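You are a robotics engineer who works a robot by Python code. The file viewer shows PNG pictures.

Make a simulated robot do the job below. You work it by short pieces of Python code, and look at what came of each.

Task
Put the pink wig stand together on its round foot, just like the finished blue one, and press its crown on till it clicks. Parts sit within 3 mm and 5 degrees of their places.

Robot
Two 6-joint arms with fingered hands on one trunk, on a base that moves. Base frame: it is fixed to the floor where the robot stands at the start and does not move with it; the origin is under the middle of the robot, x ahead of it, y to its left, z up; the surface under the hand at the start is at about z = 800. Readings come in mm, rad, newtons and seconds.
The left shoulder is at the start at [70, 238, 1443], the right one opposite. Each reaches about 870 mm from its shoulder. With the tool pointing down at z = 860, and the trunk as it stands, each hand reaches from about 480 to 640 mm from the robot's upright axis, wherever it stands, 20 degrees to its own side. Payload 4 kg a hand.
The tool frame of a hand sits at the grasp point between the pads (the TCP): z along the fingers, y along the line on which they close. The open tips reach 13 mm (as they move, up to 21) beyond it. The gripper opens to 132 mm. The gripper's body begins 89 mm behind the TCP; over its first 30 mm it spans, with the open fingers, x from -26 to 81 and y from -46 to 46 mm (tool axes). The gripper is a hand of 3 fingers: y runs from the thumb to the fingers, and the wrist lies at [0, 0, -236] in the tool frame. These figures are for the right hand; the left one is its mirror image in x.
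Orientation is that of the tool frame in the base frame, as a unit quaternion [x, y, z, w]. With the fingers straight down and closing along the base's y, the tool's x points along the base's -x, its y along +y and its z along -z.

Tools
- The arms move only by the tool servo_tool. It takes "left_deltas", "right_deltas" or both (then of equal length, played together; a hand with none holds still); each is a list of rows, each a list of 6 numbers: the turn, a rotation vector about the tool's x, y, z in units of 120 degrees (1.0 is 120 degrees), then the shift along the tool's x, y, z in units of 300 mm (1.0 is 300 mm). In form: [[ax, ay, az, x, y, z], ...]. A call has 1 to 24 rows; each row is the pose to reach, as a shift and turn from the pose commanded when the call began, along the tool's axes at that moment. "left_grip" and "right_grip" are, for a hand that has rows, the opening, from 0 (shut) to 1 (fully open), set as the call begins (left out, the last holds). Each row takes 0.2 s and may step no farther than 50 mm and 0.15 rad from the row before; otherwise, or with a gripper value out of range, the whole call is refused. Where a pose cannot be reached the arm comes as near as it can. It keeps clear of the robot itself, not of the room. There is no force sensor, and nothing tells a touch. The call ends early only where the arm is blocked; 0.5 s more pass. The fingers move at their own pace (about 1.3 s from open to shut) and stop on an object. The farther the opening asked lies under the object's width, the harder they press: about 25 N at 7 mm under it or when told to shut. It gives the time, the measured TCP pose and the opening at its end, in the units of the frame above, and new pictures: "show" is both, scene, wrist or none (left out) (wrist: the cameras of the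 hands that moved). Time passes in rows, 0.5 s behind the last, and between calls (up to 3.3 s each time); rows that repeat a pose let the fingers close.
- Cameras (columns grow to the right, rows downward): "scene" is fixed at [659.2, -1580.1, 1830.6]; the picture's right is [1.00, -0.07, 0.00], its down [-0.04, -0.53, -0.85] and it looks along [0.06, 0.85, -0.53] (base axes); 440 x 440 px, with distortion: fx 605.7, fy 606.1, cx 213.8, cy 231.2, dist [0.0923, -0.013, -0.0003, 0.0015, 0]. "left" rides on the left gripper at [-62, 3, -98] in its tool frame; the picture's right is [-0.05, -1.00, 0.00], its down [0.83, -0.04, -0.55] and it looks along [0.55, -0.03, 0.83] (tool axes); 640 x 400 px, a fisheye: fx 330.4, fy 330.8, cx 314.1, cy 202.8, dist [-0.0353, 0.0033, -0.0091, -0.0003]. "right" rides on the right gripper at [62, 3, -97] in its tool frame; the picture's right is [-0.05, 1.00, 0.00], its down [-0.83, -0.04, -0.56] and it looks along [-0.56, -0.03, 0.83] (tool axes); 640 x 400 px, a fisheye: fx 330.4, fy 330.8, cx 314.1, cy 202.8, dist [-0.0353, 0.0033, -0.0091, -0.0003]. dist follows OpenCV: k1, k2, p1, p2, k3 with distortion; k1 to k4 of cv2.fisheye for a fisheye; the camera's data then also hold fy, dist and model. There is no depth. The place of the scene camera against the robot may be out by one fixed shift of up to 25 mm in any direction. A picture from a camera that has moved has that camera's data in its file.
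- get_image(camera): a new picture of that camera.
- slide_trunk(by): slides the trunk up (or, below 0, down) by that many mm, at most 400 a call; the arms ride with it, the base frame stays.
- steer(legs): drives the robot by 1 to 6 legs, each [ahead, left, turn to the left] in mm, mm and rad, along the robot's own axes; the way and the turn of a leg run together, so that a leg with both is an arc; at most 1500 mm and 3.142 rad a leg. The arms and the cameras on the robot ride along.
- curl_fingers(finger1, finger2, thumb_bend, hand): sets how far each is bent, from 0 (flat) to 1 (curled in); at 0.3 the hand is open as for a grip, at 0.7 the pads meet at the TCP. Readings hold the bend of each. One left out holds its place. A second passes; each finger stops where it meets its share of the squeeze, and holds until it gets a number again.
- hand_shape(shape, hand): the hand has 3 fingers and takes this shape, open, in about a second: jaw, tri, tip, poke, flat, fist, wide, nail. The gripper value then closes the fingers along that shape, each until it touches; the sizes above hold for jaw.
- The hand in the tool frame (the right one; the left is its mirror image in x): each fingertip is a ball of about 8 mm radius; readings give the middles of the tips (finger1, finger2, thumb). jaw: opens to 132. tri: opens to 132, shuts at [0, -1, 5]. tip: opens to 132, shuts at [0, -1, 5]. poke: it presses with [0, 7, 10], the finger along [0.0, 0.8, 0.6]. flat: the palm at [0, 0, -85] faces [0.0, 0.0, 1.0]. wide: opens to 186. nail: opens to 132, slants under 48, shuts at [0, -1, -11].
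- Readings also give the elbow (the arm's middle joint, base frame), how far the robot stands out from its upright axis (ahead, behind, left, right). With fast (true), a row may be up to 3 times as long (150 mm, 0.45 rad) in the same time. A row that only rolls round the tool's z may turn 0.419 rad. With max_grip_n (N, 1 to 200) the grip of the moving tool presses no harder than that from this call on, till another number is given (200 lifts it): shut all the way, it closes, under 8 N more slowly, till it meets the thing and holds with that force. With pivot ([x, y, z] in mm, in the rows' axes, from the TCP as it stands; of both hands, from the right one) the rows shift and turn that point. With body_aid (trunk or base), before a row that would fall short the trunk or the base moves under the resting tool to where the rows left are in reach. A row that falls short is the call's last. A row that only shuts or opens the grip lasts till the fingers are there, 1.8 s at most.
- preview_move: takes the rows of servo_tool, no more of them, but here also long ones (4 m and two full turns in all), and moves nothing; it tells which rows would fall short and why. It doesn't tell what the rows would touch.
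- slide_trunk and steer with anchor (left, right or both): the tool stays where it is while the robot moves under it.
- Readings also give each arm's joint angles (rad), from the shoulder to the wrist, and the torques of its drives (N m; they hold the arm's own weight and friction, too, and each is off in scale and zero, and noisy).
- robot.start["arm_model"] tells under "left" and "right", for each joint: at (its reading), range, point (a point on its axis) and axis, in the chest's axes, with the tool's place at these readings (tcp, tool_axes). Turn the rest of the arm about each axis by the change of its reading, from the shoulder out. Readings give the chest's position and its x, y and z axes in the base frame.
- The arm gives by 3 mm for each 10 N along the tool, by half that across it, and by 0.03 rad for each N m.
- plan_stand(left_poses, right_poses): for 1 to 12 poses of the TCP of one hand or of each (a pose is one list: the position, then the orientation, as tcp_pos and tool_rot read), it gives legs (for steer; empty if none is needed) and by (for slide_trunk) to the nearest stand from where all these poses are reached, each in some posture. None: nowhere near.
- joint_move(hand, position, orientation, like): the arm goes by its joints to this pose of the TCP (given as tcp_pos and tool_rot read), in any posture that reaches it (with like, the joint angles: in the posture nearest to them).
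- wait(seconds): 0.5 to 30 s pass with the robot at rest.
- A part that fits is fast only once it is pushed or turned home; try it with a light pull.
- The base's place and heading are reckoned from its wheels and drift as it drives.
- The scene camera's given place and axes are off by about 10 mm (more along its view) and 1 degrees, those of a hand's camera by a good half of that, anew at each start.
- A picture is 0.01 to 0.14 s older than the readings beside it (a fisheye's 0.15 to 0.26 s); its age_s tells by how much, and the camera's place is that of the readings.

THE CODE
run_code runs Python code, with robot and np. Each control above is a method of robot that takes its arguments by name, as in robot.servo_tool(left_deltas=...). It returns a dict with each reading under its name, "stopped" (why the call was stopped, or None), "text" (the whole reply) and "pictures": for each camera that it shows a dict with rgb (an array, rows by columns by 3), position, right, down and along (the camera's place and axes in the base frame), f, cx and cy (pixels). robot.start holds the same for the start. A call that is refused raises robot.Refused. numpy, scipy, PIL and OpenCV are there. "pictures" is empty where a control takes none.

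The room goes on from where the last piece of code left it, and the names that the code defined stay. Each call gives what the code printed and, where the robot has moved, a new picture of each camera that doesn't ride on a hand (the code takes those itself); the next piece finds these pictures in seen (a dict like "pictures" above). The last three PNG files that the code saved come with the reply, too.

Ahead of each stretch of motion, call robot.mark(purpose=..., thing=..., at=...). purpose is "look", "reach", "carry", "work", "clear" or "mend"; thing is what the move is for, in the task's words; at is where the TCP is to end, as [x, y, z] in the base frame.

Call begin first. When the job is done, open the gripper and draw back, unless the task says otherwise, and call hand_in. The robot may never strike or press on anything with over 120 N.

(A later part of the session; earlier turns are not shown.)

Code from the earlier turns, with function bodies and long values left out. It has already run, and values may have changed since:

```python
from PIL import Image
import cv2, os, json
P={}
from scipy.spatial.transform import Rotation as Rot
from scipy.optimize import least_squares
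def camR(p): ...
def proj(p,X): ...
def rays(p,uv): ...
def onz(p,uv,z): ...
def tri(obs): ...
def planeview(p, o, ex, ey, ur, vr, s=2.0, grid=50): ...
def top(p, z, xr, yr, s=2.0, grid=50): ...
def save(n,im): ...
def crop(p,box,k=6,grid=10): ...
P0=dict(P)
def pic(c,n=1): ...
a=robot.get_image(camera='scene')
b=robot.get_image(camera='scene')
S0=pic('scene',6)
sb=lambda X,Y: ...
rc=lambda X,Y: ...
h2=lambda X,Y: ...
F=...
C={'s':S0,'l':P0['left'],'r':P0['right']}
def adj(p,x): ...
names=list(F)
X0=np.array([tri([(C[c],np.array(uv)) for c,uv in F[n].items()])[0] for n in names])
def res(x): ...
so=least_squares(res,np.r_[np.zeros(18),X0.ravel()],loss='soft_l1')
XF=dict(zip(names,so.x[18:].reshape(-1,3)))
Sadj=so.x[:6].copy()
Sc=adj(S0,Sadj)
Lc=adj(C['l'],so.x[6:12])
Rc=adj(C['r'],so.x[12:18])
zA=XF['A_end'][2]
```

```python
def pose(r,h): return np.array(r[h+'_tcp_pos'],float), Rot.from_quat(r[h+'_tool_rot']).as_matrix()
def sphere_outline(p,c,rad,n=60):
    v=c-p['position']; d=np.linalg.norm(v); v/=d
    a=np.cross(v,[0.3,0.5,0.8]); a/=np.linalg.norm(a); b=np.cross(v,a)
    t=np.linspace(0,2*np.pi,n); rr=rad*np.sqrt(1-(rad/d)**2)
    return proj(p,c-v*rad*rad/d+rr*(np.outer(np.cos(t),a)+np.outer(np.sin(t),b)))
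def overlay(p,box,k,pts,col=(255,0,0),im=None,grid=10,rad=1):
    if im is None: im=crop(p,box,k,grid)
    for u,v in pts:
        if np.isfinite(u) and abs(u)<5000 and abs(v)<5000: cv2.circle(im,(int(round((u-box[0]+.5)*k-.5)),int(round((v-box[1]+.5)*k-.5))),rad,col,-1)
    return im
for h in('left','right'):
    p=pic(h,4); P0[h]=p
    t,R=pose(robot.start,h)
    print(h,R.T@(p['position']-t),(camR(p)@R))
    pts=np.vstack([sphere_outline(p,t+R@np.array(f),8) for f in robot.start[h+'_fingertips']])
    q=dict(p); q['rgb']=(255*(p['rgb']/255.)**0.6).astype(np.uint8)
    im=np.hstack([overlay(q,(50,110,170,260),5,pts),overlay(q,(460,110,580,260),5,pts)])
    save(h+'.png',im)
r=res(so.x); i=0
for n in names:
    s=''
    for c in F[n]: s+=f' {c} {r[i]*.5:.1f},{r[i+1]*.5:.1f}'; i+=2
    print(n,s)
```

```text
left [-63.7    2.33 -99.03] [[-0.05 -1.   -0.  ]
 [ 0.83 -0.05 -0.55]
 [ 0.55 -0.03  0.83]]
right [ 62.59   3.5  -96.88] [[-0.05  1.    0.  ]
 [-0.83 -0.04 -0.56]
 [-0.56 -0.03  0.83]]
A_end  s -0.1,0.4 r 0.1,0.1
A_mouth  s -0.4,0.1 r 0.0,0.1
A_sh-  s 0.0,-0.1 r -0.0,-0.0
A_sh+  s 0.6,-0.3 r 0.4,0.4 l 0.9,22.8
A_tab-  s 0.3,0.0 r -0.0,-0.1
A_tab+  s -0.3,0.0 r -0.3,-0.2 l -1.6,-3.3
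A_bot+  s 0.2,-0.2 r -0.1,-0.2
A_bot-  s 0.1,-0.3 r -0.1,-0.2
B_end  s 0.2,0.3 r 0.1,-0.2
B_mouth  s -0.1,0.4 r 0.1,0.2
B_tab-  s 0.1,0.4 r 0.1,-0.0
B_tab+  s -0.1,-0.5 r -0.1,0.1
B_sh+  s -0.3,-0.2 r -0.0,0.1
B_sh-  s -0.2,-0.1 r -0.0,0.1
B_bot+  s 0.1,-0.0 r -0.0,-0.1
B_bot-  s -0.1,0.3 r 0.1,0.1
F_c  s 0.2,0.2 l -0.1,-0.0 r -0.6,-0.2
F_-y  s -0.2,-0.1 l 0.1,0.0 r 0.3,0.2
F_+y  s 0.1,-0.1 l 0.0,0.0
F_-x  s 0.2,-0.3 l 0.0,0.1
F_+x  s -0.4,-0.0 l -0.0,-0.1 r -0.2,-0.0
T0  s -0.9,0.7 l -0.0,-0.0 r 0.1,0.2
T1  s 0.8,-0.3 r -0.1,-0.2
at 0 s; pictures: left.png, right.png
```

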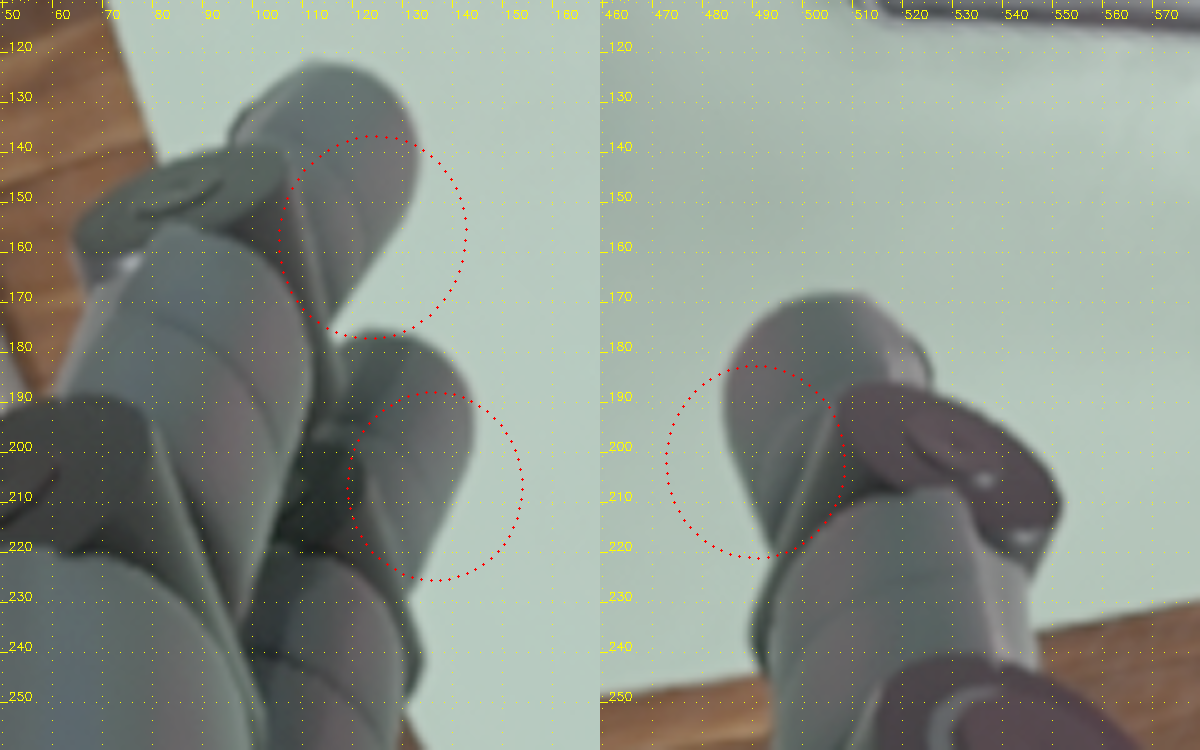

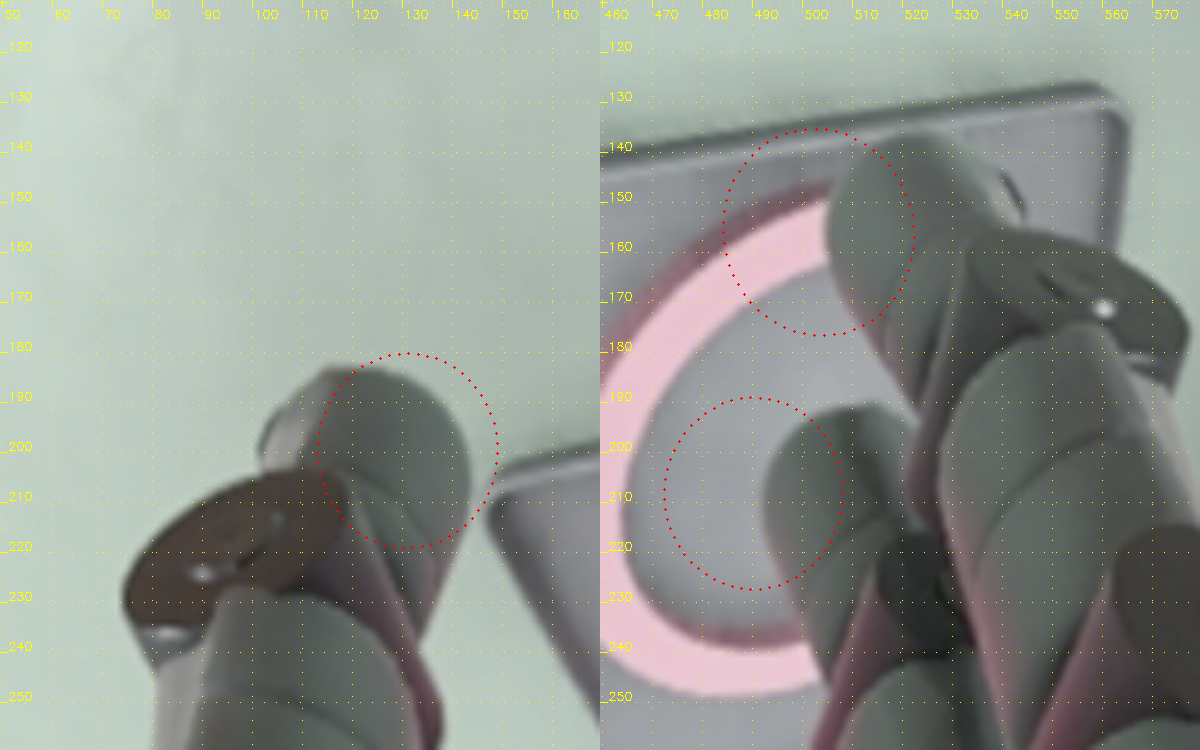

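```python
AM=robot.start['arm_model']
JI=[0,1,3,4,5,6]
def rotm(a,t):
    a=np.array(a,float); a/=np.linalg.norm(a); K=np.array([[0,-a[2],a[1]],[a[2],0,-a[0]],[-a[1],a[0],0]])
    return np.eye(3)+np.sin(t)*K+(1-np.cos(t))*K@K
def fk(h,q,full=False):
    m=AM[h]; R=np.eye(3); t=np.zeros(3); pts=[]; axs=[]
    for j in JI:
        p=np.array(m['point'][j]); a=np.array(m['axis'][j]); pts.append(R@p+t); axs.append(R@a/np.linalg.norm(a))
        Rj=rotm(a,q[j]-m['at'][j]); t=t+R@(p-Rj@p); R=R@Rj
    T=R@np.array(m['tcp'])+t; Rt=R@np.array(m['tool_axes']).T
    return (T,Rt,np.array(pts),np.array(axs)) if full else (T,Rt)
def ik(h,T,R,q0,it=60):
    q=np.array(q0,float); rg=np.array(AM[h]['range'])
    for i in range(it):
        t,r,pts,axs=fk(h,q,True)
        e=np.r_[T-t,200*Rot.from_matrix(R@r.T).as_rotvec()]
        if np.linalg.norm(e)<0.05: break
        J=np.vstack([np.cross(axs,t-pts).T,200*axs.T])
        dq=J.T@np.linalg.solve(J@J.T+25*np.eye(6),e); dq*=min(1,0.4/np.abs(dq).max())
        q[JI]+=dq; q=np.clip(q,rg[:,0],rg[:,1])
    return q,np.linalg.norm(e)
def Rz(d): return rotm([0,0,1],np.radians(d))
def Ry(d): return rotm([0,1,0],np.radians(d))
def Rx(d): return rotm([1,0,0],np.radians(d))
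DOWN=np.diag([-1.,1,-1])
def Rdown(yaw,tilt=0): return Rz(yaw)@Ry(-tilt)@DOWN     # tilt>0: fingers swing toward the yaw heading
def ikb(h,T,R,st,q0):
    # st: x,y,heading deg,chest z
    Rb=Rz(st[2]); return ik(h,Rb.T@(np.array(T,float)-[st[0]+4,st[1],st[3]]),Rb.T@R,q0)
print(Rdown(0,90))
for h in('left','right'):
    t,r,pts,axs=fk(h,AM[h]['at'],True); print(h,np.linalg.norm(pts[2]-pts[1]),np.linalg.norm(pts[4]-pts[2]))
q0r=np.array(AM['right']['at']); q0l=np.array(AM['left']['at'])
seeds=[q0r,np.array([.3,.3,0,1.5,1.5,-1.2,0]),np.array([.3,.3,0,1.5,-1.5,1.2,0]),np.array([.3,.3,0,1.5,-1.5,-1.2,0]),np.array([.3,.3,0,1.5,0,.5,1.5])]
def allik(h,T,R,st):
    out=[]
    for s in seeds:
        q,e=ikb(h,T,R,st,s)
        if e<0.5 and not any(np.abs(q-o).max()<.05 for o in out): out.append(q)
    return out
tg={'pickA':([768,-204,833],Rdown(9.5)),'pickB':([799,-366,833],Rdown(9.5)),
'Y_lo':([522,159,900],Rdown(96.6,90)),'Y_hi':([522,159,1215],Rdown(96.6,90)),
'X_lo':([522,159,900],Rdown(6.6,90)),'X_hi':([522,159,1215],Rdown(6.6,90))}
for st in [(150,-50,9.5,1300),(150,0,9.5,1250),(150,-50,30,1300),(150,-150,45,1300),(100,-100,30,1250),(0,0,0,1300),(0,200,0,1300)]:
    print(st)
    for n,(T,R) in tg.items(): print('  ',n,allik('right',T,R,st))
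# table edge
print(onz(Lc,[h2(283,537),h2(670,523),h2(1280,435),h2(160,280),h2(100,0)],805))
print(onz(Rc,[h2(0,245),h2(385,0),h2(0,385),h2(100,560)],805))
print(onz(Sc,[(72,230),(84,430),(383,425),(227,168)],805), onz(Sc,[(74,380),(60,350),(10,350),(70,420)],250))
```

```text
[[-0.  0.  1.]
 [ 0.  1.  0.]
 [-1.  0. -0.]]
left 321.9394663597491 316.92156758415797
right 321.9451195467948 316.8483233346833
(150, -50, 9.5, 1300)
   pickA [array([ 0.57,  0.03,  0.  ,  1.17,  0.03, -1.74, -1.58])]
   pickB [array([ 0.66,  0.35,  0.  ,  0.93,  0.27, -1.62, -1.77])]
   Y_lo [array([-0.03, -0.36,  0.  ,  1.36, -1.91,  1.45, -0.23])]
   Y_hi []
   X_lo []
   X_hi []
(150, 0, 9.5, 1250)
   pickA [array([ 0.57,  0.15,  0.  ,  1.31,  0.13, -1.88, -1.61])]
   pickB [array([ 0.69,  0.46,  0.  ,  0.99,  0.36, -1.73, -1.82]), array([ 0.69,  0.46,  0.  ,  0.99, -2.79,  1.73,  1.32])]
   Y_lo [array([-0.11, -0.3 ,  0.  ,  1.63, -1.87,  1.54, -0.05])]
   Y_hi []
   X_lo []
   X_hi []
(150, -50, 30, 1300)
   pickA [array([ 0.16,  0.61,  0.  ,  1.55,  0.61, -1.72, -1.22]), array([ 0.16,  0.61,  0.  ,  1.55, -2.54,  1.72,  1.92])]
   pickB [array([ 0.03,  0.98,  0.  ,  1.3 ,  0.99, -1.45, -1.44]), array([ 0.03,  0.98,  0.  ,  1.3 , -2.16,  1.45,  1.7 ])]
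   Y_lo [array([-0.23, -0.05,  0.  ,  1.63, -1.55,  1.17, -0.18])]
   Y_hi [array([ 0.05, -0.17,  0.  ,  2.43,  1.14, -1.45, -2.24]), array([ 0.05, -0.17,  0.  ,  2.43, -2.  ,  1.45,  0.9 ])]
   X_lo []
   X_hi []
(150, -150, 45, 1300)
   pickA [array([-0.08,  0.85,  0.  ,  1.69,  0.85, -1.57, -0.86]), array([-0.08,  0.85,  0.  ,  1.69, -2.29,  1.57,  2.28])]
   pickB []
   Y_lo [array([-0.22, -0.03,  0.  ,  1.62, -1.47,  0.91, -0.21])]
   Y_hi [array([ 0.06, -0.1 ,  0.  ,  2.42,  0.96, -1.25, -2.16]), array([ 0.06, -0.1 ,  0.  ,  2.42, -2.18,  1.24,  0.98])]
   X_lo []
   X_hi []
(100, -100, 30, 1250)
   pickA [array([ 0.44,  0.48,  0.  ,  1.4 ,  0.45, -1.86, -1.29]), array([ 0.44,  0.48,  0.  ,  1.4 , -2.69,  1.86,  1.85])]
   pickB [array([ 0.35,  0.83,  0.  ,  1.21,  0.77, -1.67, -1.48]), array([ 0.35,  0.83,  0.  ,  1.21, -2.37,  1.67,  1.66])]
   Y_lo [array([-0.05, -0.11,  0.  ,  1.61, -1.67,  1.17, -0.  ])]
   Y_hi [array([ 0.35, -0.24,  0.  ,  2.23,  1.04, -1.49, -2.16]), array([ 0.35, -0.24,  0.  ,  2.22, -2.1 ,  1.49,  0.98])]
   X_lo []
   X_hi []
(0, 0, 0, 1300)
   pickA []
   pickB []
   Y_lo []
   Y_hi []
   X_lo []
   X_hi []
(0, 200, 0, 1300)
   pickA []
   pickB []
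   Y_lo [array([ 0.58,  0.06,  0.  ,  0.6 , -1.58,  1.73, -0.4 ])]
   Y_hi [array([ 0.6 ,  0.11,  0.  ,  1.59,  1.75, -1.66, -2.52]), array([ 0.6 ,  0.11,  0.  ,  1.59, -1.39,  1.66,  0.62])]
   X_lo []
   X_hi []
[[ 245.83  439.02  805.  ]
 [ 287.23  158.66  805.  ]
 [ 373.44 -447.73  805.  ]
 [ 452.19  476.55  805.  ]
 [ 636.92  502.44  805.  ]]
[[ 440.37 -743.91  805.  ]
 [ 379.58 -391.61  805.  ]
 [ 554.97 -829.86  805.  ]
 [ 755.82 -814.87  805.  ]]
[[ 296.99  149.96  805.  ]
 [ 429.56 -686.1   805.  ]
 [1059.24 -731.75  805.  ]
 [ 847.87  554.34  805.  ]] [[ 238.8    32.02  250.  ]
 [ 165.28  196.23  250.  ]
 [ -25.01  218.38  250.  ]
 [ 249.18 -149.9   250.  ]]
at 0 s; pictures: none, as the robot has not moved
```

```python
def P7(T,R): return [float(v) for v in T]+[float(v) for v in Rot.from_matrix(R).as_quat()]
def ps(left=None,right=None):
    kw={}
    if left: kw['left_poses']=[P7(*tg[n]) for n in left]
    if right: kw['right_poses']=[P7(*tg[n]) for n in right]
    try: r=robot.plan_stand(**kw); print(left,right,'->',r['text'])
    except robot.Refused as e: print('ref',e)
tg['ring']=([602,-80,820],Rdown(9.5)); tg['crown']=([772,-35,820],Rdown(9.5)); tg['top']=([522,159,1140],Rdown(30))
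ps(right=['pickA','pickB','Y_lo','Y_hi','X_lo'])
ps(right=['pickA','pickB','Y_lo','Y_hi'])
ps(right=['pickB'],left=['pickA'])
ps(right=['Y_lo','Y_hi'],left=['X_lo'])
ps(right=['Y_lo','Y_hi','crown','top'],left=['X_lo'])
ps(right=['X_lo','X_hi'])
ps(right=['X_lo'])
ps(right=['pickA','X_lo'])
ps(right=['top'])
ps(left=['top'])
```

```text
None ['pickA', 'pickB', 'Y_lo', 'Y_hi', 'X_lo'] -> legs: None
by: None
None ['pickA', 'pickB', 'Y_lo', 'Y_hi'] -> legs: [[0.0, -300.0, 0.0], [0.0, 0.0, 1.047]]
by: -500.0
['pickA'] ['pickB'] -> legs: None
by: None
['X_lo'] ['Y_lo', 'Y_hi'] -> legs: None
by: None
['X_lo'] ['Y_lo', 'Y_hi', 'crown', 'top'] -> legs: None
by: None
None ['X_lo', 'X_hi'] -> legs: [[-75.0, 300.0, 0.0], [0.0, 0.0, 0.262]]
by: -100.0
None ['X_lo'] -> legs: [[-75.0, 225.0, 0.0], [0.0, 0.0, 0.262]]
by: -100.0
None ['pickA', 'X_lo'] -> legs: [[0.0, 0.0, 1.571]]
by: -300.0
None ['top'] -> legs: [[-75.0, 0.0, 0.0], [0.0, 0.0, 1.047]]
by: 0.0
['top'] None -> legs: [[0.0, -75.0, 0.0], [0.0, 0.0, -0.262]]
by: 0.0
at 0 s; pictures: scene
```

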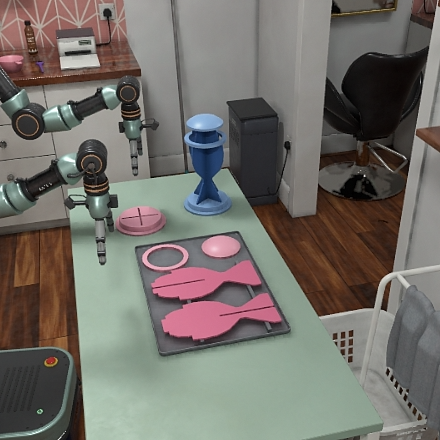

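```python
ps(right=['pickA']); ps(right=['pickB']); ps(left=['pickA']); ps(right=['crown']); ps(left=['crown']); ps(right=['ring']); ps(right=['Y_lo']); ps(left=['X_lo']); ps(right=['Y_lo','Y_hi'])
for x in (700,750,800,850,900,950,1000):
    tg['t']=([x,-238,860],Rdown(0)); print(x,end=' '); ps(right=['t'])
tg['pickAt']=([768,-204,833],Rdown(9.5,25)); ps(right=['pickAt'])
save('a.png',crop(P0['left'],(200,230,480,400),4,20))
save('b.png',crop(S0,(0,280,160,440),6,20))
```

```text
None ['pickA'] -> legs: [[0.0, -225.0, 0.0], [0.0, 0.0, 1.047]]
by: -300.0
None ['pickB'] -> legs: [[75.0, -225.0, 0.0], [0.0, 0.0, 0.262]]
by: -300.0
['pickA'] None -> legs: [[0.0, -150.0, 0.0], [0.0, 0.0, -1.047]]
by: -300.0
None ['crown'] -> legs: [[0.0, -150.0, 0.0], [0.0, 0.0, 1.047]]
by: -400.0
['crown'] None -> legs: [[0.0, 0.0, -1.047]]
by: -400.0
None ['ring'] -> legs: [[0.0, 75.0, 0.0], [0.0, 0.0, 0.262]]
by: -200.0
None ['Y_lo'] -> legs: [[0.0, 0.0, 0.262]]
by: -300.0
['X_lo'] None -> legs: [[0.0, -75.0, 0.0]]
by: -100.0
None ['Y_lo', 'Y_hi'] -> legs: [[0.0, 0.0, 0.262]]
by: -300.0
700 None ['t'] -> legs: [[0.0, 0.0, 0.524]]
by: -300.0
750 None ['t'] -> legs: [[0.0, 0.0, 0.524]]
by: -300.0
800 None ['t'] -> legs: [[0.0, -225.0, 0.0], [0.0, 0.0, 1.047]]
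by: -300.0
850 None ['t'] -> legs: None
by: None
900 None ['t'] -> legs: None
by: None
950 None ['t'] -> legs: None
by: None
1000 None ['t'] -> legs: None
by: None
None ['pickAt'] -> legs: [[0.0, 0.0, 0.524]]
by: -300.0
at 0 s; pictures: scene, a.png, b.png
```

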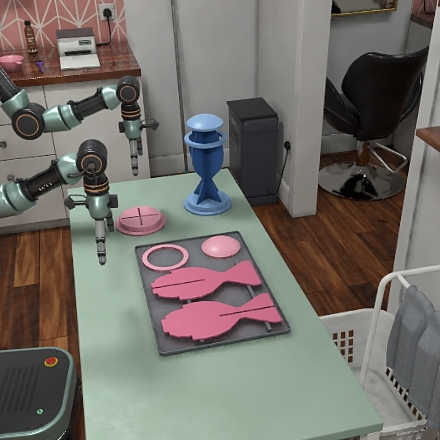

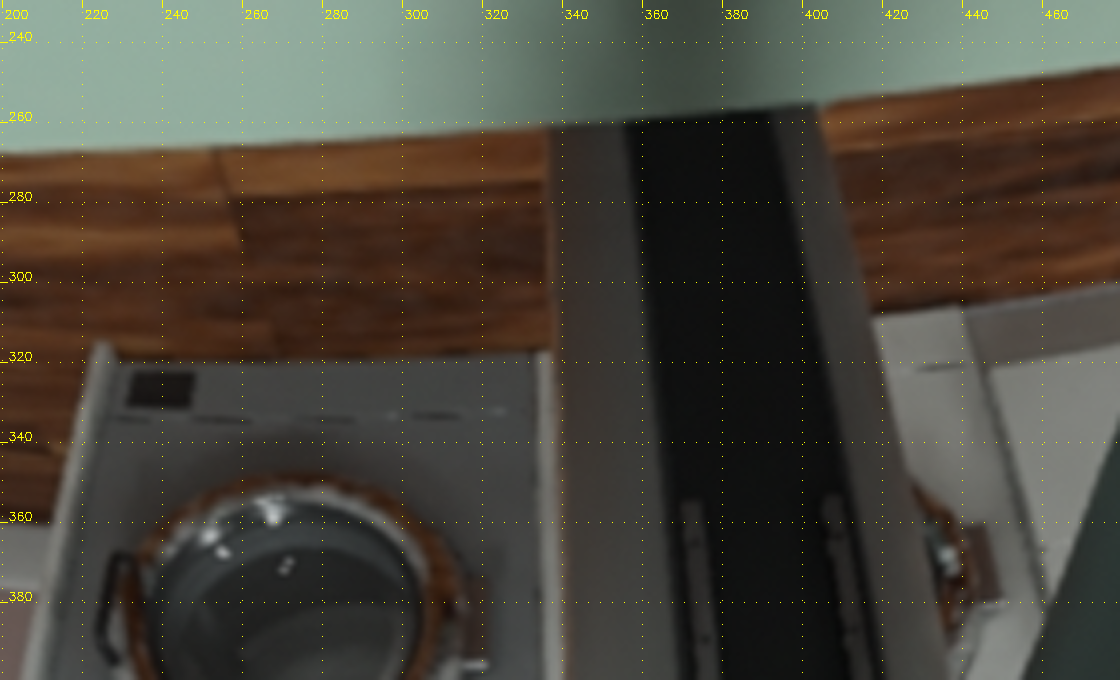

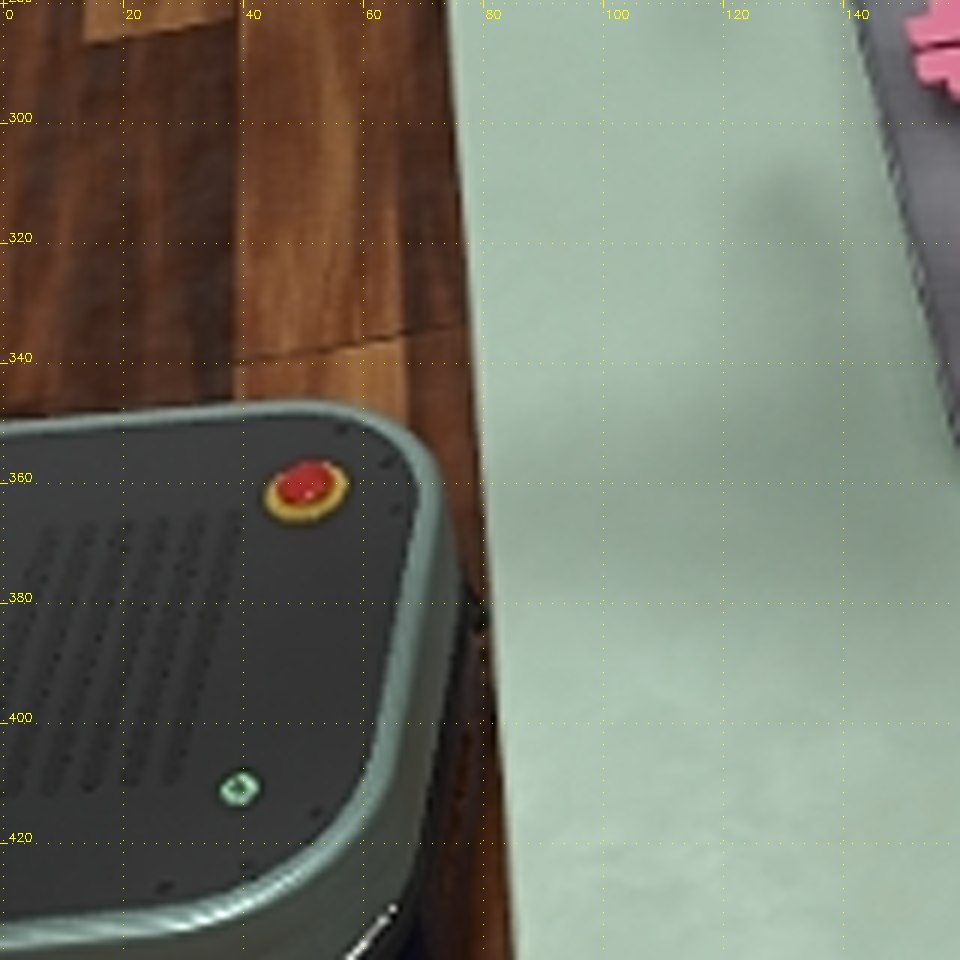

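```python
import time
def vrot(a,t):
    a=np.array(a,float); a/=np.linalg.norm(a); K=np.array([[0,-a[2],a[1]],[a[2],0,-a[0]],[-a[1],a[0],0]])
    return np.eye(3)+np.sin(t)[:,None,None]*K+(1-np.cos(t))[:,None,None]*(K@K)
def vfk(h,Q):
    m=AM[h]; N=len(Q); R=np.tile(np.eye(3),(N,1,1)); t=np.zeros((N,3)); pts=[]; axs=[]
    for j in JI:
        p=np.array(m['point'][j]); a=np.array(m['axis'][j]); pts.append(R@p+t); axs.append(R@a)
        Rj=vrot(a,Q[:,j]-m['at'][j]); t=t+np.einsum('nij,nj->ni',R,p-Rj@p); R=R@Rj
    return R@np.array(m['tcp'])+t,R@np.array(m['tool_axes']).T,np.stack(pts,1),np.stack(axs,1)
def vik(h,T,R,q0,it=25):
    Q=np.tile(q0,(len(T),1)).astype(float); rg=np.array(AM[h]['range'])
    for i in range(it):
        t,r,pts,axs=vfk(h,Q)
        e=np.c_[T-t,200*Rot.from_matrix(R@r.transpose(0,2,1)).as_rotvec()]
        J=np.concatenate([np.cross(axs,t[:,None]-pts),200*axs],2).transpose(0,2,1)
        dq=np.einsum('nji,nj->ni',J,np.linalg.solve(J@J.transpose(0,2,1)+25*np.eye(6),e[...,None])[...,0])
        dq*=np.minimum(1,0.5/np.abs(dq).max(1))[:,None]; Q[:,JI]+=dq; Q=np.clip(Q,rg[:,0],rg[:,1])
    return Q,np.linalg.norm(e,axis=1),pts
nT=np.array([.9866,.163]); dT=313
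ST=[]
for hd in range(-10,91,10):
    ps_=np.radians(hd-9.4); sup=155*(abs(np.cos(ps_))+abs(np.sin(ps_)))+80
    for s in range(-400,301,50):
        for back in (20,80):
            c=nT*(dT-sup-back)+np.array([-nT[1],nT[0]])*s; ST.append([c[0],c[1],hd,back])
ST=np.array(ST); ZS=np.array([1150,1225,1300,1375,1450])
def margin(h,T,R,ST=ST):
    S=np.array([[*s[:3],z] for s in ST for z in ZS]); Rb=vrot([0,0,1],np.radians(S[:,2])).transpose(0,2,1)
    Tc=np.einsum('nij,nj->ni',Rb,np.array(T,float)-S[:,[0,1,3]])-[4,0,0]; Rc_=Rb@R; best=np.full(len(S),-1.)
    rg=np.array(AM[h]['range']); mir=np.array([1,1,1,1,-1,1,-1]) if h=='left' else np.ones(7)
    for sd in [q0r,np.array([.3,.3,0,1.5,1.5,-1.2,-1.5]),np.array([.3,.3,0,1.5,-1.5,-1.2,1.5]),np.array([.3,.3,0,1.5,0,.5,0])]:
        Q,e,pts=vik(h,Tc,Rc_,sd*mir)
        m=np.minimum(Q-rg[:,0],rg[:,1]-Q); m[:,3]=np.minimum(m[:,3],Q[:,3]-.35); m=m[:,JI].min(1)
        ok=(e<1)&(pts[:,2,2]+S[:,3]>900)&(np.hypot(pts[:,4,0],pts[:,4,1])>250)
        best=np.maximum(best,np.where(ok,m,-1))
    return best.reshape(len(ST),len(ZS))
t0=time.time(); MG={}
tg['pickAt']=([768,-204,833],Rdown(9.5,15))
for n in ['pickA','pickAt','pickB','Y_lo','Y_hi','X_lo','X_hi','ring','crown','top']: MG['r'+n]=margin('right',*tg[n])
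FL=Rz(0)@np.diag([-1.,-1,1])
# left hand: camera sits on tool -x, so its tool frame is turned half round for the same hold
for n in ['pickA','pickAt','X_lo','X_hi','ring','crown','top']: MG['l'+n]=margin('left',tg[n][0],tg[n][1]@FL)
print(time.time()-t0)
def best(keys,k=4):
    m=np.min([MG[n].max(1) for n in keys],0); o=np.argsort(-m)[:k]
    print(keys)
    for i in o: print('   ',ST[i],round(m[i],2),[int(ZS[MG[n][i].argmax()]) for n in keys])
best(['rpickA','rpickB','rY_lo','rY_hi','rX_lo'])
best(['rpickA','rpickB','rY_lo','rY_hi','rring','rcrown','rtop'])
best(['rpickB','rY_lo','rY_hi','rring','rcrown','rtop','lX_lo'])
best(['rY_lo','rY_hi','rring','rcrown','rtop','lX_lo'])
best(['lpickAt','rpickB']); best(['lpickAt','lX_lo']); best(['rpickAt','rX_lo'])
best(['rpickA','rpickB','rY_lo','rY_hi','lX_hi'])
```

```text
35.4907648563385
['rpickA', 'rpickB', 'rY_lo', 'rY_hi', 'rX_lo']
    [  99.5  -388.97   90.     20.  ] 0.31 [1450, 1450, 1300, 1450, 1300]
    [  12.96 -352.59   80.     80.  ] 0.29 [1300, 1375, 1225, 1450, 1300]
    [  21.11 -401.92   80.     80.  ] 0.28 [1300, 1375, 1225, 1450, 1225]
    [ -16.6  -256.12   70.     80.  ] 0.24 [1300, 1300, 1225, 1450, 1375]
['rpickA', 'rpickB', 'rY_lo', 'rY_hi', 'rring', 'rcrown', 'rtop']
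    [  51.96 -346.15   60.     20.  ] 0.17 [1375, 1300, 1225, 1300, 1450, 1150, 1450]
    [  67.05 -394.33   70.     20.  ] 0.16 [1375, 1375, 1225, 1450, 1450, 1225, 1450]
    [  -0.3  -354.78   70.     80.  ] 0.12 [1300, 1300, 1225, 1450, 1375, 1150, 1450]
    [  43.42 -296.89   50.     20.  ] 0.11 [1375, 1300, 1225, 1225, 1450, 1150, 1450]
['rpickB', 'rY_lo', 'rY_hi', 'rring', 'rcrown', 'rtop', 'lX_lo']
    [  43.42 -296.89   50.     20.  ] 0.11 [1300, 1225, 1225, 1450, 1150, 1450, 1300]
    [  51.96 -346.15   60.     20.  ] 0.02 [1300, 1225, 1300, 1450, 1150, 1450, 1225]
    [  35.27 -247.56   50.     20.  ] 0.02 [1150, 1225, 1375, 1450, 1225, 1450, 1300]
    [  43.81 -296.82   60.     20.  ] 0.0 [1300, 1225, 1450, 1450, 1225, 1450, 1300]
['rY_lo', 'rY_hi', 'rring', 'rcrown', 'rtop', 'lX_lo']
    [  43.42 -296.89   50.     20.  ] 0.11 [1225, 1225, 1450, 1150, 1450, 1300]
    [  51.96 -346.15   60.     20.  ] 0.02 [1225, 1300, 1450, 1150, 1450, 1225]
    [  35.27 -247.56   50.     20.  ] 0.02 [1225, 1375, 1450, 1225, 1450, 1300]
    [  43.81 -296.82   60.     20.  ] 0.0 [1225, 1450, 1450, 1225, 1450, 1300]
['lpickAt', 'rpickB']
    [ 120.83 -385.45   10.     20.  ] 0.1 [1300, 1150]
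    [ 112.68 -336.12   10.     20.  ] 0.03 [1300, 1225]
    [ 50.6  -92.99  90.    20.  ] -1.0 [1150, 1150]
    [  -8.6  -102.77   90.     80.  ] -1.0 [1150, 1150]
['lpickAt', 'lX_lo']
    [  21.11 -401.92  -10.     80.  ] 0.52 [1225, 1375]
    [  80.31 -392.14  -10.     20.  ] 0.5 [1300, 1375]
    [  12.96 -352.59  -10.     80.  ] 0.41 [1225, 1375]
    [  72.16 -342.81  -10.     20.  ] 0.4 [1300, 1375]
['rpickAt', 'rX_lo']
    [-31.93 197.43  40.    20.  ] 0.47 [1150, 1300]
    [  32.15 -349.42   90.     80.  ] 0.45 [1450, 1225]
    [  24.   -300.09   90.     80.  ] 0.43 [1450, 1225]
    [ -11.49 -204.6    80.     80.  ] 0.4 [1450, 1375]
['rpickA', 'rpickB', 'rY_lo', 'rY_hi', 'lX_hi']
    [  59.72 -395.55   50.     20.  ] 0.23 [1300, 1375, 1225, 1450, 1450]
    [  49.57 -295.87   40.     20.  ] 0.18 [1300, 1300, 1300, 1450, 1450]
    [   0.52 -405.33   50.     80.  ] 0.18 [1150, 1225, 1150, 1450, 1450]
    [  -9.62 -305.65   40.     80.  ] 0.15 [1150, 1225, 1225, 1450, 1450]
at 0 s; pictures: none, as the robot has not moved
```

```python
ST=[]
for hd in range(55,96,10):
    ps_=np.radians(hd-9.4); sup=155*(abs(np.cos(ps_))+abs(np.sin(ps_)))+80
    for s in range(-450,-149,50):
        for back in (25,60):
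            c=nT*(dT-sup-back)+np.array([-nT[1],nT[0]])*s; ST.append([c[0],c[1],hd,back])
ST=np.array(ST); ZS=np.array([1200,1250,1300,1350,1400,1450])
MG={}
for n in ['pickA','pickB','Y_lo','Y_hi','X_lo']: MG['r'+n]=margin('right',*tg[n],ST=ST)
for n in ['ring','crown','top']: MG['r'+n]=np.max([margin('right',tg[n][0],Rdown(y),ST=ST) for y in (9.5,52,97)],0)
keys=list(MG); best(keys,8)
m=np.min([MG[n].max(1) for n in keys],0)
for i in np.argsort(-m)[:4]:
    print(ST[i]); 
    for n in keys: print('   ',n,MG[n][i])
print(onz(Lc,[(226,320),(280,319),(335,317),(420,308),(480,300),(560,275),(620,255),(205,360),(160,355),(15,80),(55,190)],0))
```

```text
['rpickA', 'rpickB', 'rY_lo', 'rY_hi', 'rX_lo', 'rring', 'rcrown', 'rtop']
    [  33.44 -399.89   75.     60.  ] 0.15 [1200, 1350, 1200, 1450, 1200, 1400, 1200, 1450]
    [  57.88 -446.53   85.     60.  ] 0.13 [1350, 1400, 1200, 1450, 1200, 1400, 1200, 1450]
    [  67.98 -394.18   75.     25.  ] 0.07 [1250, 1400, 1200, 1450, 1250, 1450, 1250, 1450]
    [  92.41 -440.82   85.     25.  ] 0.06 [1400, 1450, 1200, 1450, 1200, 1450, 1250, 1450]
    [  79.83 -442.9    95.     60.  ] 0.02 [1400, 1450, 1300, 1450, 1200, 1400, 1200, 1400]
    [  49.69 -346.53   65.     25.  ] 0.01 [1350, 1350, 1250, 1450, 1250, 1450, 1250, 1450]
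    [  -4.82 -254.18   55.     60.  ] 0.01 [1300, 1250, 1200, 1450, 1300, 1450, 1200, 1450]
    [   7.01 -302.9    65.     60.  ] 0.01 [1300, 1300, 1200, 1450, 1300, 1450, 1200, 1450]
[  33.44 -399.89   75.     60.  ]
    rpickA [ 0.66  0.61  0.62  0.6   0.34 -1.  ]
    rpickB [-1.   -1.   -1.    0.62  0.38 -1.  ]
    rY_lo [ 0.88  0.82  0.72  0.41 -1.   -1.  ]
    rY_hi [0.6  0.61 0.64 0.69 0.77 0.88]
    rX_lo [ 0.16  0.14 -1.   -1.   -1.   -1.  ]
    rring [0.22 0.25 0.35 0.46 0.59 0.56]
    rcrown [ 0.26 -0.08 -1.   -1.   -1.   -1.  ]
    rtop [-1.   -1.   -1.   -1.    0.04  0.15]
[  57.88 -446.53   85.     60.  ]
    rpickA [-1.   -1.    0.65  0.71  0.49  0.09]
    rpickB [-1.   -1.   -1.   -1.    0.51  0.2 ]
    rY_lo [ 1.01  0.95  0.77  0.47 -1.   -1.  ]
    rY_hi [0.56 0.57 0.6  0.65 0.73 0.84]
    rX_lo [ 0.3   0.06 -1.   -1.   -1.   -1.  ]
    rring [0.4  0.42 0.47 0.55 0.65 0.63]
    rcrown [ 0.37  0.25 -1.   -1.   -1.   -1.  ]
    rtop [-1.   -1.   -1.   -1.    0.03  0.13]
[  67.98 -394.18   75.     25.  ]
    rpickA [-1.    0.79  0.7   0.71  0.62  0.33]
    rpickB [-1.   -1.   -1.    0.24  0.65  0.37]
    rY_lo [ 0.83  0.77  0.72  0.57  0.07 -1.  ]
    rY_hi [0.5  0.5  0.53 0.59 0.67 0.77]
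    rX_lo [ 0.1   0.13 -1.   -1.   -1.   -1.  ]
    rring [0.2  0.22 0.32 0.43 0.56 0.71]
    rcrown [ 0.28  0.41  0.23 -1.   -1.   -1.  ]
    rtop [-1.   -1.   -1.   -1.   -1.    0.07]
[  92.41 -440.82   85.     25.  ]
    rpickA [-1.   -1.   -1.    0.72  0.73  0.47]
    rpickB [-1.   -1.   -1.   -1.    0.25  0.53]
    rY_lo [ 0.91  0.89  0.82  0.62  0.18 -1.  ]
    rY_hi [0.46 0.47 0.5  0.56 0.64 0.74]
    rX_lo [ 0.23  0.14 -1.   -1.   -1.   -1.  ]
    rring [0.4  0.4  0.44 0.52 0.62 0.74]
    rcrown [ 0.32  0.43  0.39  0.02 -1.   -1.  ]
    rtop [-1.   -1.   -1.   -1.   -1.    0.06]
[[-1016.17   643.8      0.  ]
 [ -962.07   321.5      0.  ]
 [ -923.18    13.68     0.  ]
 [ -849.45  -466.93     0.  ]
 [ -809.9   -854.69     0.  ]
 [ -647.25 -1458.8      0.  ]
 [ -521.38 -2169.25     0.  ]
 [-1583.45   897.12     0.  ]
 [-1631.96  1285.35     0.  ]
 [  471.97  1636.09     0.  ]
 [ -152.17  1513.63     0.  ]]
at 0 s; pictures: none, as the robot has not moved
```

```python
seeds=[q0r,np.array([.3,.3,0,1.5,1.5,-1.2,-1.5]),np.array([.3,.3,0,1.5,-1.5,-1.2,1.5]),np.array([.3,.3,0,1.5,0,.5,0]),np.array([.3,.3,0,1.5,1.5,1.2,0]),np.array([.3,.3,0,1.5,-1.5,1.2,0]),np.array([.3,.3,0,1.5,1.5,-1.2,1.5]),np.array([.3,.3,0,1.5,-1.5,-1.2,-1.5])]
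def show(st,n,T,R):
    for q in allik('right',T,R,st):
        t,r,pts,ax=fk('right',q,True); el=Rz(st[2])@(pts[2]+[4,0,0])+[st[0],st[1],st[3]]
        print('  ',n,st[3],q,'elbow',el.round())
for b in [(35,-385,75)]:
    print(b, dT-nT@b[:2], 155*(np.cos(np.radians(b[2]-9.4))+np.sin(np.radians(b[2]-9.4)))+80)
    for n,z in [('pickA',1250),('pickA',1330),('X_lo',1250),('X_lo',1300),('pickB',1250),('pickB',1330),('Y_hi',1330),('Y_lo',1330),('ring',1440),('crown',1220),('top',1490)]:
        show((*b,z),n,*tg[n])
    show((*b,1250),'preA',[740,-210,930],Rdown(9.5)); show((*b,1330),'preA',[740,-210,930],Rdown(9.5)); show((*b,1330),'preB',[770,-370,930],Rdown(9.5))
    show((*b,1330),'upA',[700,-150,1000],Rdown(9.5,25))
```

```text
(35, -385, 75) 341.224 285.1871540477614
   pickA 1250 [-0.18  1.28  0.    1.28  1.34 -1.32 -0.71] elbow [ 582. -445. 1154.]
   pickA 1250 [-0.93  1.87  0.    1.28  2.17 -0.77 -0.83] elbow [ 602. -368. 1283.]
   pickA 1330 [ 0.01  1.01  0.    1.07  1.06 -1.33 -0.86] elbow [ 552. -417. 1160.]
   X_lo 1250 [ 0.63 -0.22  0.    0.64 -1.81 -1.39  0.29] elbow [ 268. -159. 1016.]
   X_lo 1250 [ 0.63 -0.22  0.    0.64  1.33  1.39 -2.86] elbow [ 267. -159. 1016.]
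   pickB 1330 [-0.84  1.44  0.    1.08  1.96 -0.8  -1.14] elbow [ 586. -472. 1280.]
   pickB 1330 [-0.84  1.44  0.    1.08 -1.18  0.8   2.  ] elbow [ 586. -472. 1280.]
   Y_hi 1330 [ 0.17  0.78  0.    1.89  1.19 -0.42 -1.88] elbow [ 518. -370. 1112.]
   Y_hi 1330 [ 0.17  0.78  0.    1.89 -1.95  0.42  1.26] elbow [ 518. -370. 1112.]
   Y_lo 1330 [ 0.2   0.34  0.    0.97 -0.71  0.68 -0.62] elbow [ 409. -320. 1040.]
   Y_lo 1330 [ 0.2   0.34  0.    0.97  2.43 -0.68  2.53] elbow [ 409. -320. 1040.]
   ring 1440 [ 0.21  0.46  0.    1.03  0.47 -1.3  -0.67] elbow [ 444. -330. 1167.]
   ring 1440 [ 0.21  0.46  0.    1.03 -2.67  1.3   2.47] elbow [ 444. -330. 1167.]
   crown 1220 [ 0.8   0.71  0.    0.67  0.47 -1.6  -0.96] elbow [ 534. -243. 1072.]
   crown 1220 [ 0.8   0.71  0.    0.67 -2.67  1.6   2.18] elbow [ 534. -243. 1072.]
   top 1490 [ 0.94  0.16  0.    0.87  0.1  -1.82 -0.89] elbow [ 403. -128. 1328.]
at 0 s; pictures: none, as the robot has not moved
```

```python
def cond(h,q):
    t,r,pts,ax=fk(h,q,True); w=pts[4]; return np.linalg.svd(np.cross(ax[:3],w-pts[:3]))[1][-1]
def bestq(st,T,R,h='right'):
    o=[]
    for q in allik(h,T,R,st):
        rg=np.array(AM[h]['range']); m=np.minimum(q-rg[:,0],rg[:,1]-q)[JI].min(); o.append((min(cond(h,q)/400,m),cond(h,q),m,q))
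    return max(o,key=lambda a:a[0]) if o else None
seeds=seeds[:4]
for b in [(35,-385,75),(30,-340,70),(25,-320,68),(40,-400,72),(15,-300,70)]:
    print(b, round(dT-nT@b[:2]-(155*(np.cos(np.radians(b[2]-9.4))+np.sin(np.radians(b[2]-9.4)))+80)))
    for n,T,R,zs in [('pickA',*tg['pickA'],(1300,1350,1400)),('preA',[750,-207,930],Rdown(9.5),(1350,1400,1450)),('X_lo',*tg['X_lo'],(1200,1250,1300)),('pickB',*tg['pickB'],(1350,1400)),('preB',[780,-370,930],Rdown(9.5),(1400,1450))]:
        s=''
        for z in zs:
            o=bestq((*b,z),T,R); s+=f' | {z}: '+('-' if o is None else f'c{o[1]:.0f} m{o[2]:.2f} q{o[3][[0,1,3]]}')
        print('  ',n,s)
```

```text
(35, -385, 75) 56
   pickA  | 1300: c89 m0.66 q[-0.05  1.09  1.16] | 1350: c90 m0.70 q[0.06 0.95 1.  ] | 1400: c72 m0.73 q[0.19 0.83 0.77]
   preA  | 1350: c45 m0.80 q[-0.33  1.37  1.37] | 1400: c88 m0.71 q[-0.15  1.13  1.26] | 1450: c98 m0.72 q[-0.04  0.97  1.11]
   X_lo  | 1200: c102 m0.15 q[ 0.55 -0.25  0.93] | 1250: c64 m0.18 q[ 0.63 -0.22  0.64] | 1300: -
   pickB  | 1350: c56 m0.56 q[-0.6   1.27  1.01] | 1400: c63 m0.74 q[-0.26  1.05  0.77]
   preB  | 1400: - | 1450: c44 m0.36 q[-0.79  1.36  1.12]
(30, -340, 70) 48
   pickA  | 1300: c95 m0.62 q[0.01 1.05 1.18] | 1350: c94 m0.67 q[0.1  0.92 1.02] | 1400: c75 m0.75 q[0.22 0.8  0.79]
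   preA  | 1350: c65 m0.69 q[-0.21  1.27  1.39] | 1400: c95 m0.66 q[-0.09  1.08  1.27] | 1450: c102 m0.69 q[0.   0.94 1.12]
   X_lo  | 1200: c122 m0.07 q[ 0.43 -0.33  1.09] | 1250: c93 m0.10 q[ 0.48 -0.3   0.86] | 1300: c37 m0.14 q[ 0.63 -0.26  0.45]
   pickB  | 1350: c63 m0.72 q[-0.43  1.21  0.97] | 1400: c59 m0.69 q[-0.14  1.02  0.72]
   preB  | 1400: - | 1450: c57 m0.54 q[-0.61  1.28  1.08]
(25, -320, 68) 47
   pickA  | 1300: c96 m0.60 q[0.04 1.03 1.16] | 1350: c94 m0.66 q[0.12 0.9  1.  ] | 1400: c73 m0.73 q[0.24 0.79 0.77]
   preA  | 1350: c72 m0.65 q[-0.16  1.24  1.38] | 1400: c98 m0.64 q[-0.06  1.06  1.26] | 1450: c102 m0.68 q[0.03 0.92 1.11]
   X_lo  | 1200: c129 m0.04 q[ 0.38 -0.36  1.15] | 1250: c104 m0.08 q[ 0.42 -0.32  0.94] | 1300: c59 m0.12 q[ 0.53 -0.28  0.61]
   pickB  | 1350: c64 m0.81 q[-0.35  1.18  0.92] | 1400: c54 m0.62 q[-0.06  1.    0.66]
   preB  | 1400: - | 1450: c62 m0.63 q[-0.52  1.24  1.05]
(40, -400, 72) 50
   pickA  | 1300: c102 m0.54 q[0.16 0.94 1.13] | 1350: c93 m0.63 q[0.22 0.84 0.96] | 1400: c68 m0.68 q[0.34 0.74 0.71]
   preA  | 1350: c96 m0.51 q[0.02 1.09 1.34] | 1400: c107 m0.56 q[0.07 0.97 1.23] | 1450: c103 m0.63 q[0.14 0.85 1.07]
   X_lo  | 1200: c68 m0.11 q[ 0.69 -0.3   0.68] | 1250: - | 1300: -
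   pickB  | 1350: c70 m0.79 q[-0.36  1.18  1.03] | 1400: c69 m0.77 q[-0.12  0.99  0.8 ]
   preB  | 1400: - | 1450: c67 m0.64 q[-0.51  1.24  1.14]
(15, -300, 70) 56
   pickA  | 1300: c81 m0.72 q[-0.13  1.15  1.15] | 1350: c87 m0.73 q[0.01 0.99 0.99] | 1400: c69 m0.72 q[0.16 0.86 0.75]
   preA  | 1350: - | 1400: c76 m0.78 q[-0.25  1.2   1.25] | 1450: c93 m0.77 q[-0.1   1.02  1.1 ]
   X_lo  | 1200: c147 m0.09 q[ 0.29 -0.31  1.3 ] | 1250: c126 m0.12 q[ 0.32 -0.28  1.11] | 1300: c93 m0.16 q[ 0.38 -0.24  0.86]
   pickB  | 1350: c55 m0.72 q[-0.43  1.21  0.83] | 1400: c37 m0.47 q[-0.06  1.01  0.51]
   preB  | 1400: - | 1450: c53 m0.51 q[-0.64  1.28  0.97]
at 0 s; pictures: none, as the robot has not moved
```

```python
def score(h,T,R,ST,ZS):
    S=np.array([[*s[:3],z] for s in ST for z in ZS]); Rb=vrot([0,0,1],np.radians(S[:,2])).transpose(0,2,1)
    Tc=np.einsum('nij,nj->ni',Rb,np.array(T,float)-S[:,[0,1,3]])-[4,0,0]; Rc_=Rb@R; best=np.full(len(S),-1.)
    rg=np.array(AM[h]['range']); mir=np.array([1,1,1,1,-1,1,-1]) if h=='left' else np.ones(7)
    for sd in seeds:
        Q,e,pts=vik(h,Tc,Rc_,sd*mir); _,_,_,ax=vfk(h,Q)
        c=np.linalg.svd(np.cross(ax[:,:3],pts[:,4:5]-pts[:,:3]))[1][:,-1]
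        m=np.minimum(np.minimum(Q-rg[:,0],rg[:,1]-Q)[:,JI].min(1),c/300)
        ok=(e<1)&(pts[:,2,2]+S[:,3]>920)&(np.hypot(pts[:,4,0],pts[:,4,1])>250)
        best=np.maximum(best,np.where(ok,m,-1))
    return best.reshape(len(ST),len(ZS))
def stands(hds,ss,backs=(25,)):
    o=[]
    for hd in hds:
        ps_=np.radians(hd-9.4); sup=155*(abs(np.cos(ps_))+abs(np.sin(ps_)))+80
        for s in ss:
            for back in backs:
                c=nT*(dT-sup-back)+np.array([-nT[1],nT[0]])*s; o.append([c[0],c[1],hd,back])
    return np.array(o)
ZS=np.arange(1150,1491,40)
ST=stands(range(-40,11,10),range(-500,-99,50))
L={'pickA':score('left',tg['pickA'][0],tg['pickA'][1]@FL,ST,ZS),'preA':score('left',[730,-207,930],tg['pickA'][1]@FL,ST,ZS),
'X_lo':score('left',[522,159,895],tg['X_lo'][1]@FL,ST,ZS),'X_up':score('left',[522,159,980],tg['X_lo'][1]@FL,ST,ZS)}
m=np.min(list(L.values()),0)
for i in np.argsort(-m.max(1))[:6]: print(ST[i],ZS[m[i].argmax()],round(m[i].max(),2),[round(L[k][i,m[i].argmax()],2) for k in L])
ST=stands(range(30,66,5),range(-450,-149,30))
Rr={n:score('right',*tg[n],ST,ZS) for n in ['pickB','Y_hi','Y_lo']}; Rr['preB']=score('right',[760,-370,930],Rdown(9.5),ST,ZS)
m=np.min(list(Rr.values()),0)
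O={n:score('right',tg[n][0],Rdown(52),ST,ZS) for n in ['ring','crown','top']}
mo=np.min([O[n].max(1) for n in O],0)
for i in list(np.argsort(-m.max(1))[:4])+list(np.argsort(-np.minimum(m.max(1),mo*1.5))[:6]): print(ST[i],ZS[m[i].argmax()],round(m[i].max(),2),[round(Rr[k][i,m[i].argmax()],2) for k in Rr],[(int(ZS[O[n][i].argmax()]),round(O[n][i].max(),2)) for n in O])
```

```text
[  91.68 -491.62  -10.     25.  ] 1350 0.1 [np.float64(0.1), np.float64(0.2), np.float64(0.24), np.float64(0.15)]
[ 110.87 -488.45    0.     25.  ] 1310 0.09 [np.float64(0.09), np.float64(0.12), np.float64(0.34), np.float64(0.1)]
[  46.63 -347.03  -40.     25.  ] 1430 0.07 [np.float64(0.16), np.float64(0.42), np.float64(0.09), np.float64(0.07)]
[  38.48 -297.7   -40.     25.  ] 1430 0.06 [np.float64(0.08), np.float64(0.43), np.float64(0.27), np.float64(0.06)]
[  70.26 -444.48  -20.     25.  ] 1390 0.04 [np.float64(0.04), np.float64(0.3), np.float64(0.18), np.float64(0.15)]
[  83.53 -442.29  -10.     25.  ] 1350 0.0 [np.float64(0.0), np.float64(0.2), np.float64(0.34), np.float64(0.09)]
[  29.97 -207.89   40.     25.  ] 1230 0.33 [np.float64(0.33), np.float64(0.38), np.float64(0.39), np.float64(0.34)] [(1390, np.float64(0.45)), (1150, np.float64(0.19)), (1470, np.float64(0.0))]
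[  30.57 -177.39   35.     25.  ] 1230 0.3 [np.float64(0.3), np.float64(0.31), np.float64(0.35), np.float64(0.31)] [(1390, np.float64(0.42)), (1150, np.float64(0.16)), (1150, np.float64(-1.0))]
[  57.42 -416.2    55.     25.  ] 1230 0.3 [np.float64(0.3), np.float64(0.32), np.float64(0.34), np.float64(0.31)] [(1310, np.float64(0.35)), (1150, np.float64(-1.0)), (1150, np.float64(-1.0))]
[  35.86 -267.73   45.     25.  ] 1310 0.3 [np.float64(0.3), np.float64(0.37), np.float64(0.35), np.float64(0.34)] [(1390, np.float64(0.42)), (1150, np.float64(0.13)), (1470, np.float64(0.05))]
[  42.75 -327.4    55.     25.  ] 1350 0.22 [np.float64(0.3), np.float64(0.52), np.float64(0.22), np.float64(0.22)] [(1390, np.float64(0.43)), (1150, np.float64(0.19)), (1470, np.float64(0.19))]
[  33.59 -268.1    50.     25.  ] 1350 0.26 [np.float64(0.26), np.float64(0.53), np.float64(0.29), np.float64(0.28)] [(1390, np.float64(0.46)), (1150, np.float64(0.23)), (1470, np.float64(0.13))]
[  38.48 -297.7    50.     25.  ] 1310 0.27 [np.float64(0.32), np.float64(0.44), np.float64(0.35), np.float64(0.27)] [(1390, np.float64(0.43)), (1150, np.float64(0.16)), (1470, np.float64(0.12))]
[  30.97 -238.13   45.     25.  ] 1310 0.28 [np.float64(0.28), np.float64(0.46), np.float64(0.39), np.float64(0.31)] [(1390, np.float64(0.46)), (1150, np.float64(0.22)), (1470, np.float64(0.07))]
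[  35.86 -267.73   45.     25.  ] 1310 0.3 [np.float64(0.3), np.float64(0.37), np.float64(0.35), np.float64(0.34)] [(1390, np.float64(0.42)), (1150, np.float64(0.13)), (1470, np.float64(0.05))]
[  32.97 -268.21   55.     25.  ] 1390 0.18 [np.float64(0.19), np.float64(0.65), np.float64(0.18), np.float64(0.2)] [(1390, np.float64(0.47)), (1190, np.float64(0.26)), (1470, np.float64(0.05))]
at 0 s; pictures: none, as the robot has not moved
```

```python
ZS=np.arange(1200,1461,25)
ST=stands(range(66,87,4),range(-400,-219,30),(25,45))
A1=np.min([score('right',*tg['pickA'],ST,ZS),score('right',[735,-190,920],Rdown(9.5),ST,ZS)],0)
A2=np.min([score('right',[522,159,895],tg['X_lo'][1],ST,ZS),score('right',[522,159,960],tg['X_lo'][1],ST,ZS)],0)
m=np.minimum(A1.max(1),A2.max(1))
for i in np.argsort(-m)[:8]: print(ST[i],ZS[A1[i].argmax()],round(A1[i].max(),2),ZS[A2[i].argmax()],round(A2[i].max(),2))
m=np.minimum(A1,A2)
for i in np.argsort(-m.max(1))[:4]: print('one',ST[i],ZS[m[i].argmax()],round(A1[i,m[i].argmax()],2),round(A2[i,m[i].argmax()],2))
```

```text
[  73.87 -362.8    82.     25.  ] 1450 0.2 1300 0.21
[  59.03 -395.66   82.     45.  ] 1450 0.2 1250 0.23
[  78.76 -392.4    82.     25.  ] 1450 0.26 1275 0.2
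[  66.48 -394.43   86.     45.  ] 1450 0.19 1275 0.29
[  42.72 -337.54   78.     45.  ] 1450 0.19 1325 0.21
[  47.61 -367.14   78.     45.  ] 1425 0.24 1275 0.18
[  13.04 -220.82   70.     45.  ] 1425 0.18 1400 0.19
[  57.56 -304.68   78.     25.  ] 1450 0.17 1350 0.19
one [  29.22 -218.15   66.     25.  ] 1400 0.14 0.12
one [  14.38 -251.01   66.     45.  ] 1375 0.22 0.09
one [  34.11 -247.75   66.     25.  ] 1375 0.12 0.08
one [   9.49 -221.41   66.     45.  ] 1375 0.08 0.13
at 0 s; pictures: none, as the robot has not moved
```

```python
LAST=robot.start
def leg_to(r,x,y,hd):
    x0,y0,h0=r['robot x, y, heading']; th=np.radians(hd)-h0
    d=Rz(-np.degrees(h0))[:2,:2]@[x-x0,y-y0]
    V=np.array([[np.sin(th),-(1-np.cos(th))],[1-np.cos(th),np.sin(th)]])/th if abs(th)>1e-4 else np.eye(2)
    v=np.linalg.solve(V,d); return [float(v[0]),float(v[1]),float(th)]
lg=leg_to(LAST,45,-352,77); print(lg)
robot.mark(purpose='reach',thing='pink plate with the slot at its top',at=[768,-204,835])
LAST=robot.steer(legs=[lg]); print(LAST['text'])
def snap(h='right',n=3,r=None):
    p=pic(h,n); p['read']={k:v for k,v in (r or LAST).items() if k not in('pictures','text','arm_model')}; return p
V=[snap()]
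save('a.png',cv2.resize(V[0]['rgb'],None,fx=2,fy=2,interpolation=cv2.INTER_CUBIC))
```

```text
[-195.97999216379577, -327.22106968747977, 1.3479035240356338]
t: 3.9
left_tcp_pos: [-6.0, 214.2, 1006.4]
left_tool_rot: [-0.61, 0.792, 0.0, -0.001]
left_finger_gap: 132.3
left_shape: jaw
left_bend: [0.3, 0.3, 0.3]
left_fingertips: [[-12.2, 74.5, 4.8], [11.3, 74.1, 4.5], [0.1, -75.1, 3.6]]
left_joint angles: [0.398, -0.117, 0.0, 1.543, -0.115, -1.941, 1.574]
left_joint torques: [12.54, -3.02, -0.94, 5.77, -0.27, -0.06, 0.05]
left_elbow: [-90.1, -80.5, 1157.8]
right_tcp_pos: [443.1, 29.2, 1008.0]
right_tool_rot: [-0.61, 0.792, 0.0, -0.001]
right_finger_gap: 131.7
right_shape: jaw
right_bend: [0.3, 0.3, 0.3]
right_fingertips: [[12.3, 74.0, 5.0], [-11.7, 73.5, 4.3], [0.6, -75.3, 3.7]]
right_joint angles: [0.204, 0.18, 0.0, 1.808, 0.195, -2.007, -1.524]
right_joint torques: [10.68, 2.45, -0.49, 4.54, -0.02, 0.0, 0.06]
right_elbow: [376.1, -265.5, 1141.7]
trunk travel left (down, up): [-888.0, 52.0]
robot x, y, heading: [45.8, -345.2, 1.31]
stands out: [616.0, 271.0, 299.0, 372.0]
chest position: [47.8, -341.0, 1442.0]
chest axes: [[0.2575, 0.9663, -0.0031], [-0.9663, 0.2575, 0.0], [0.0008, 0.003, 1.0]]
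cut short: leg 1
at 4 s; pictures: scene, a.png
```

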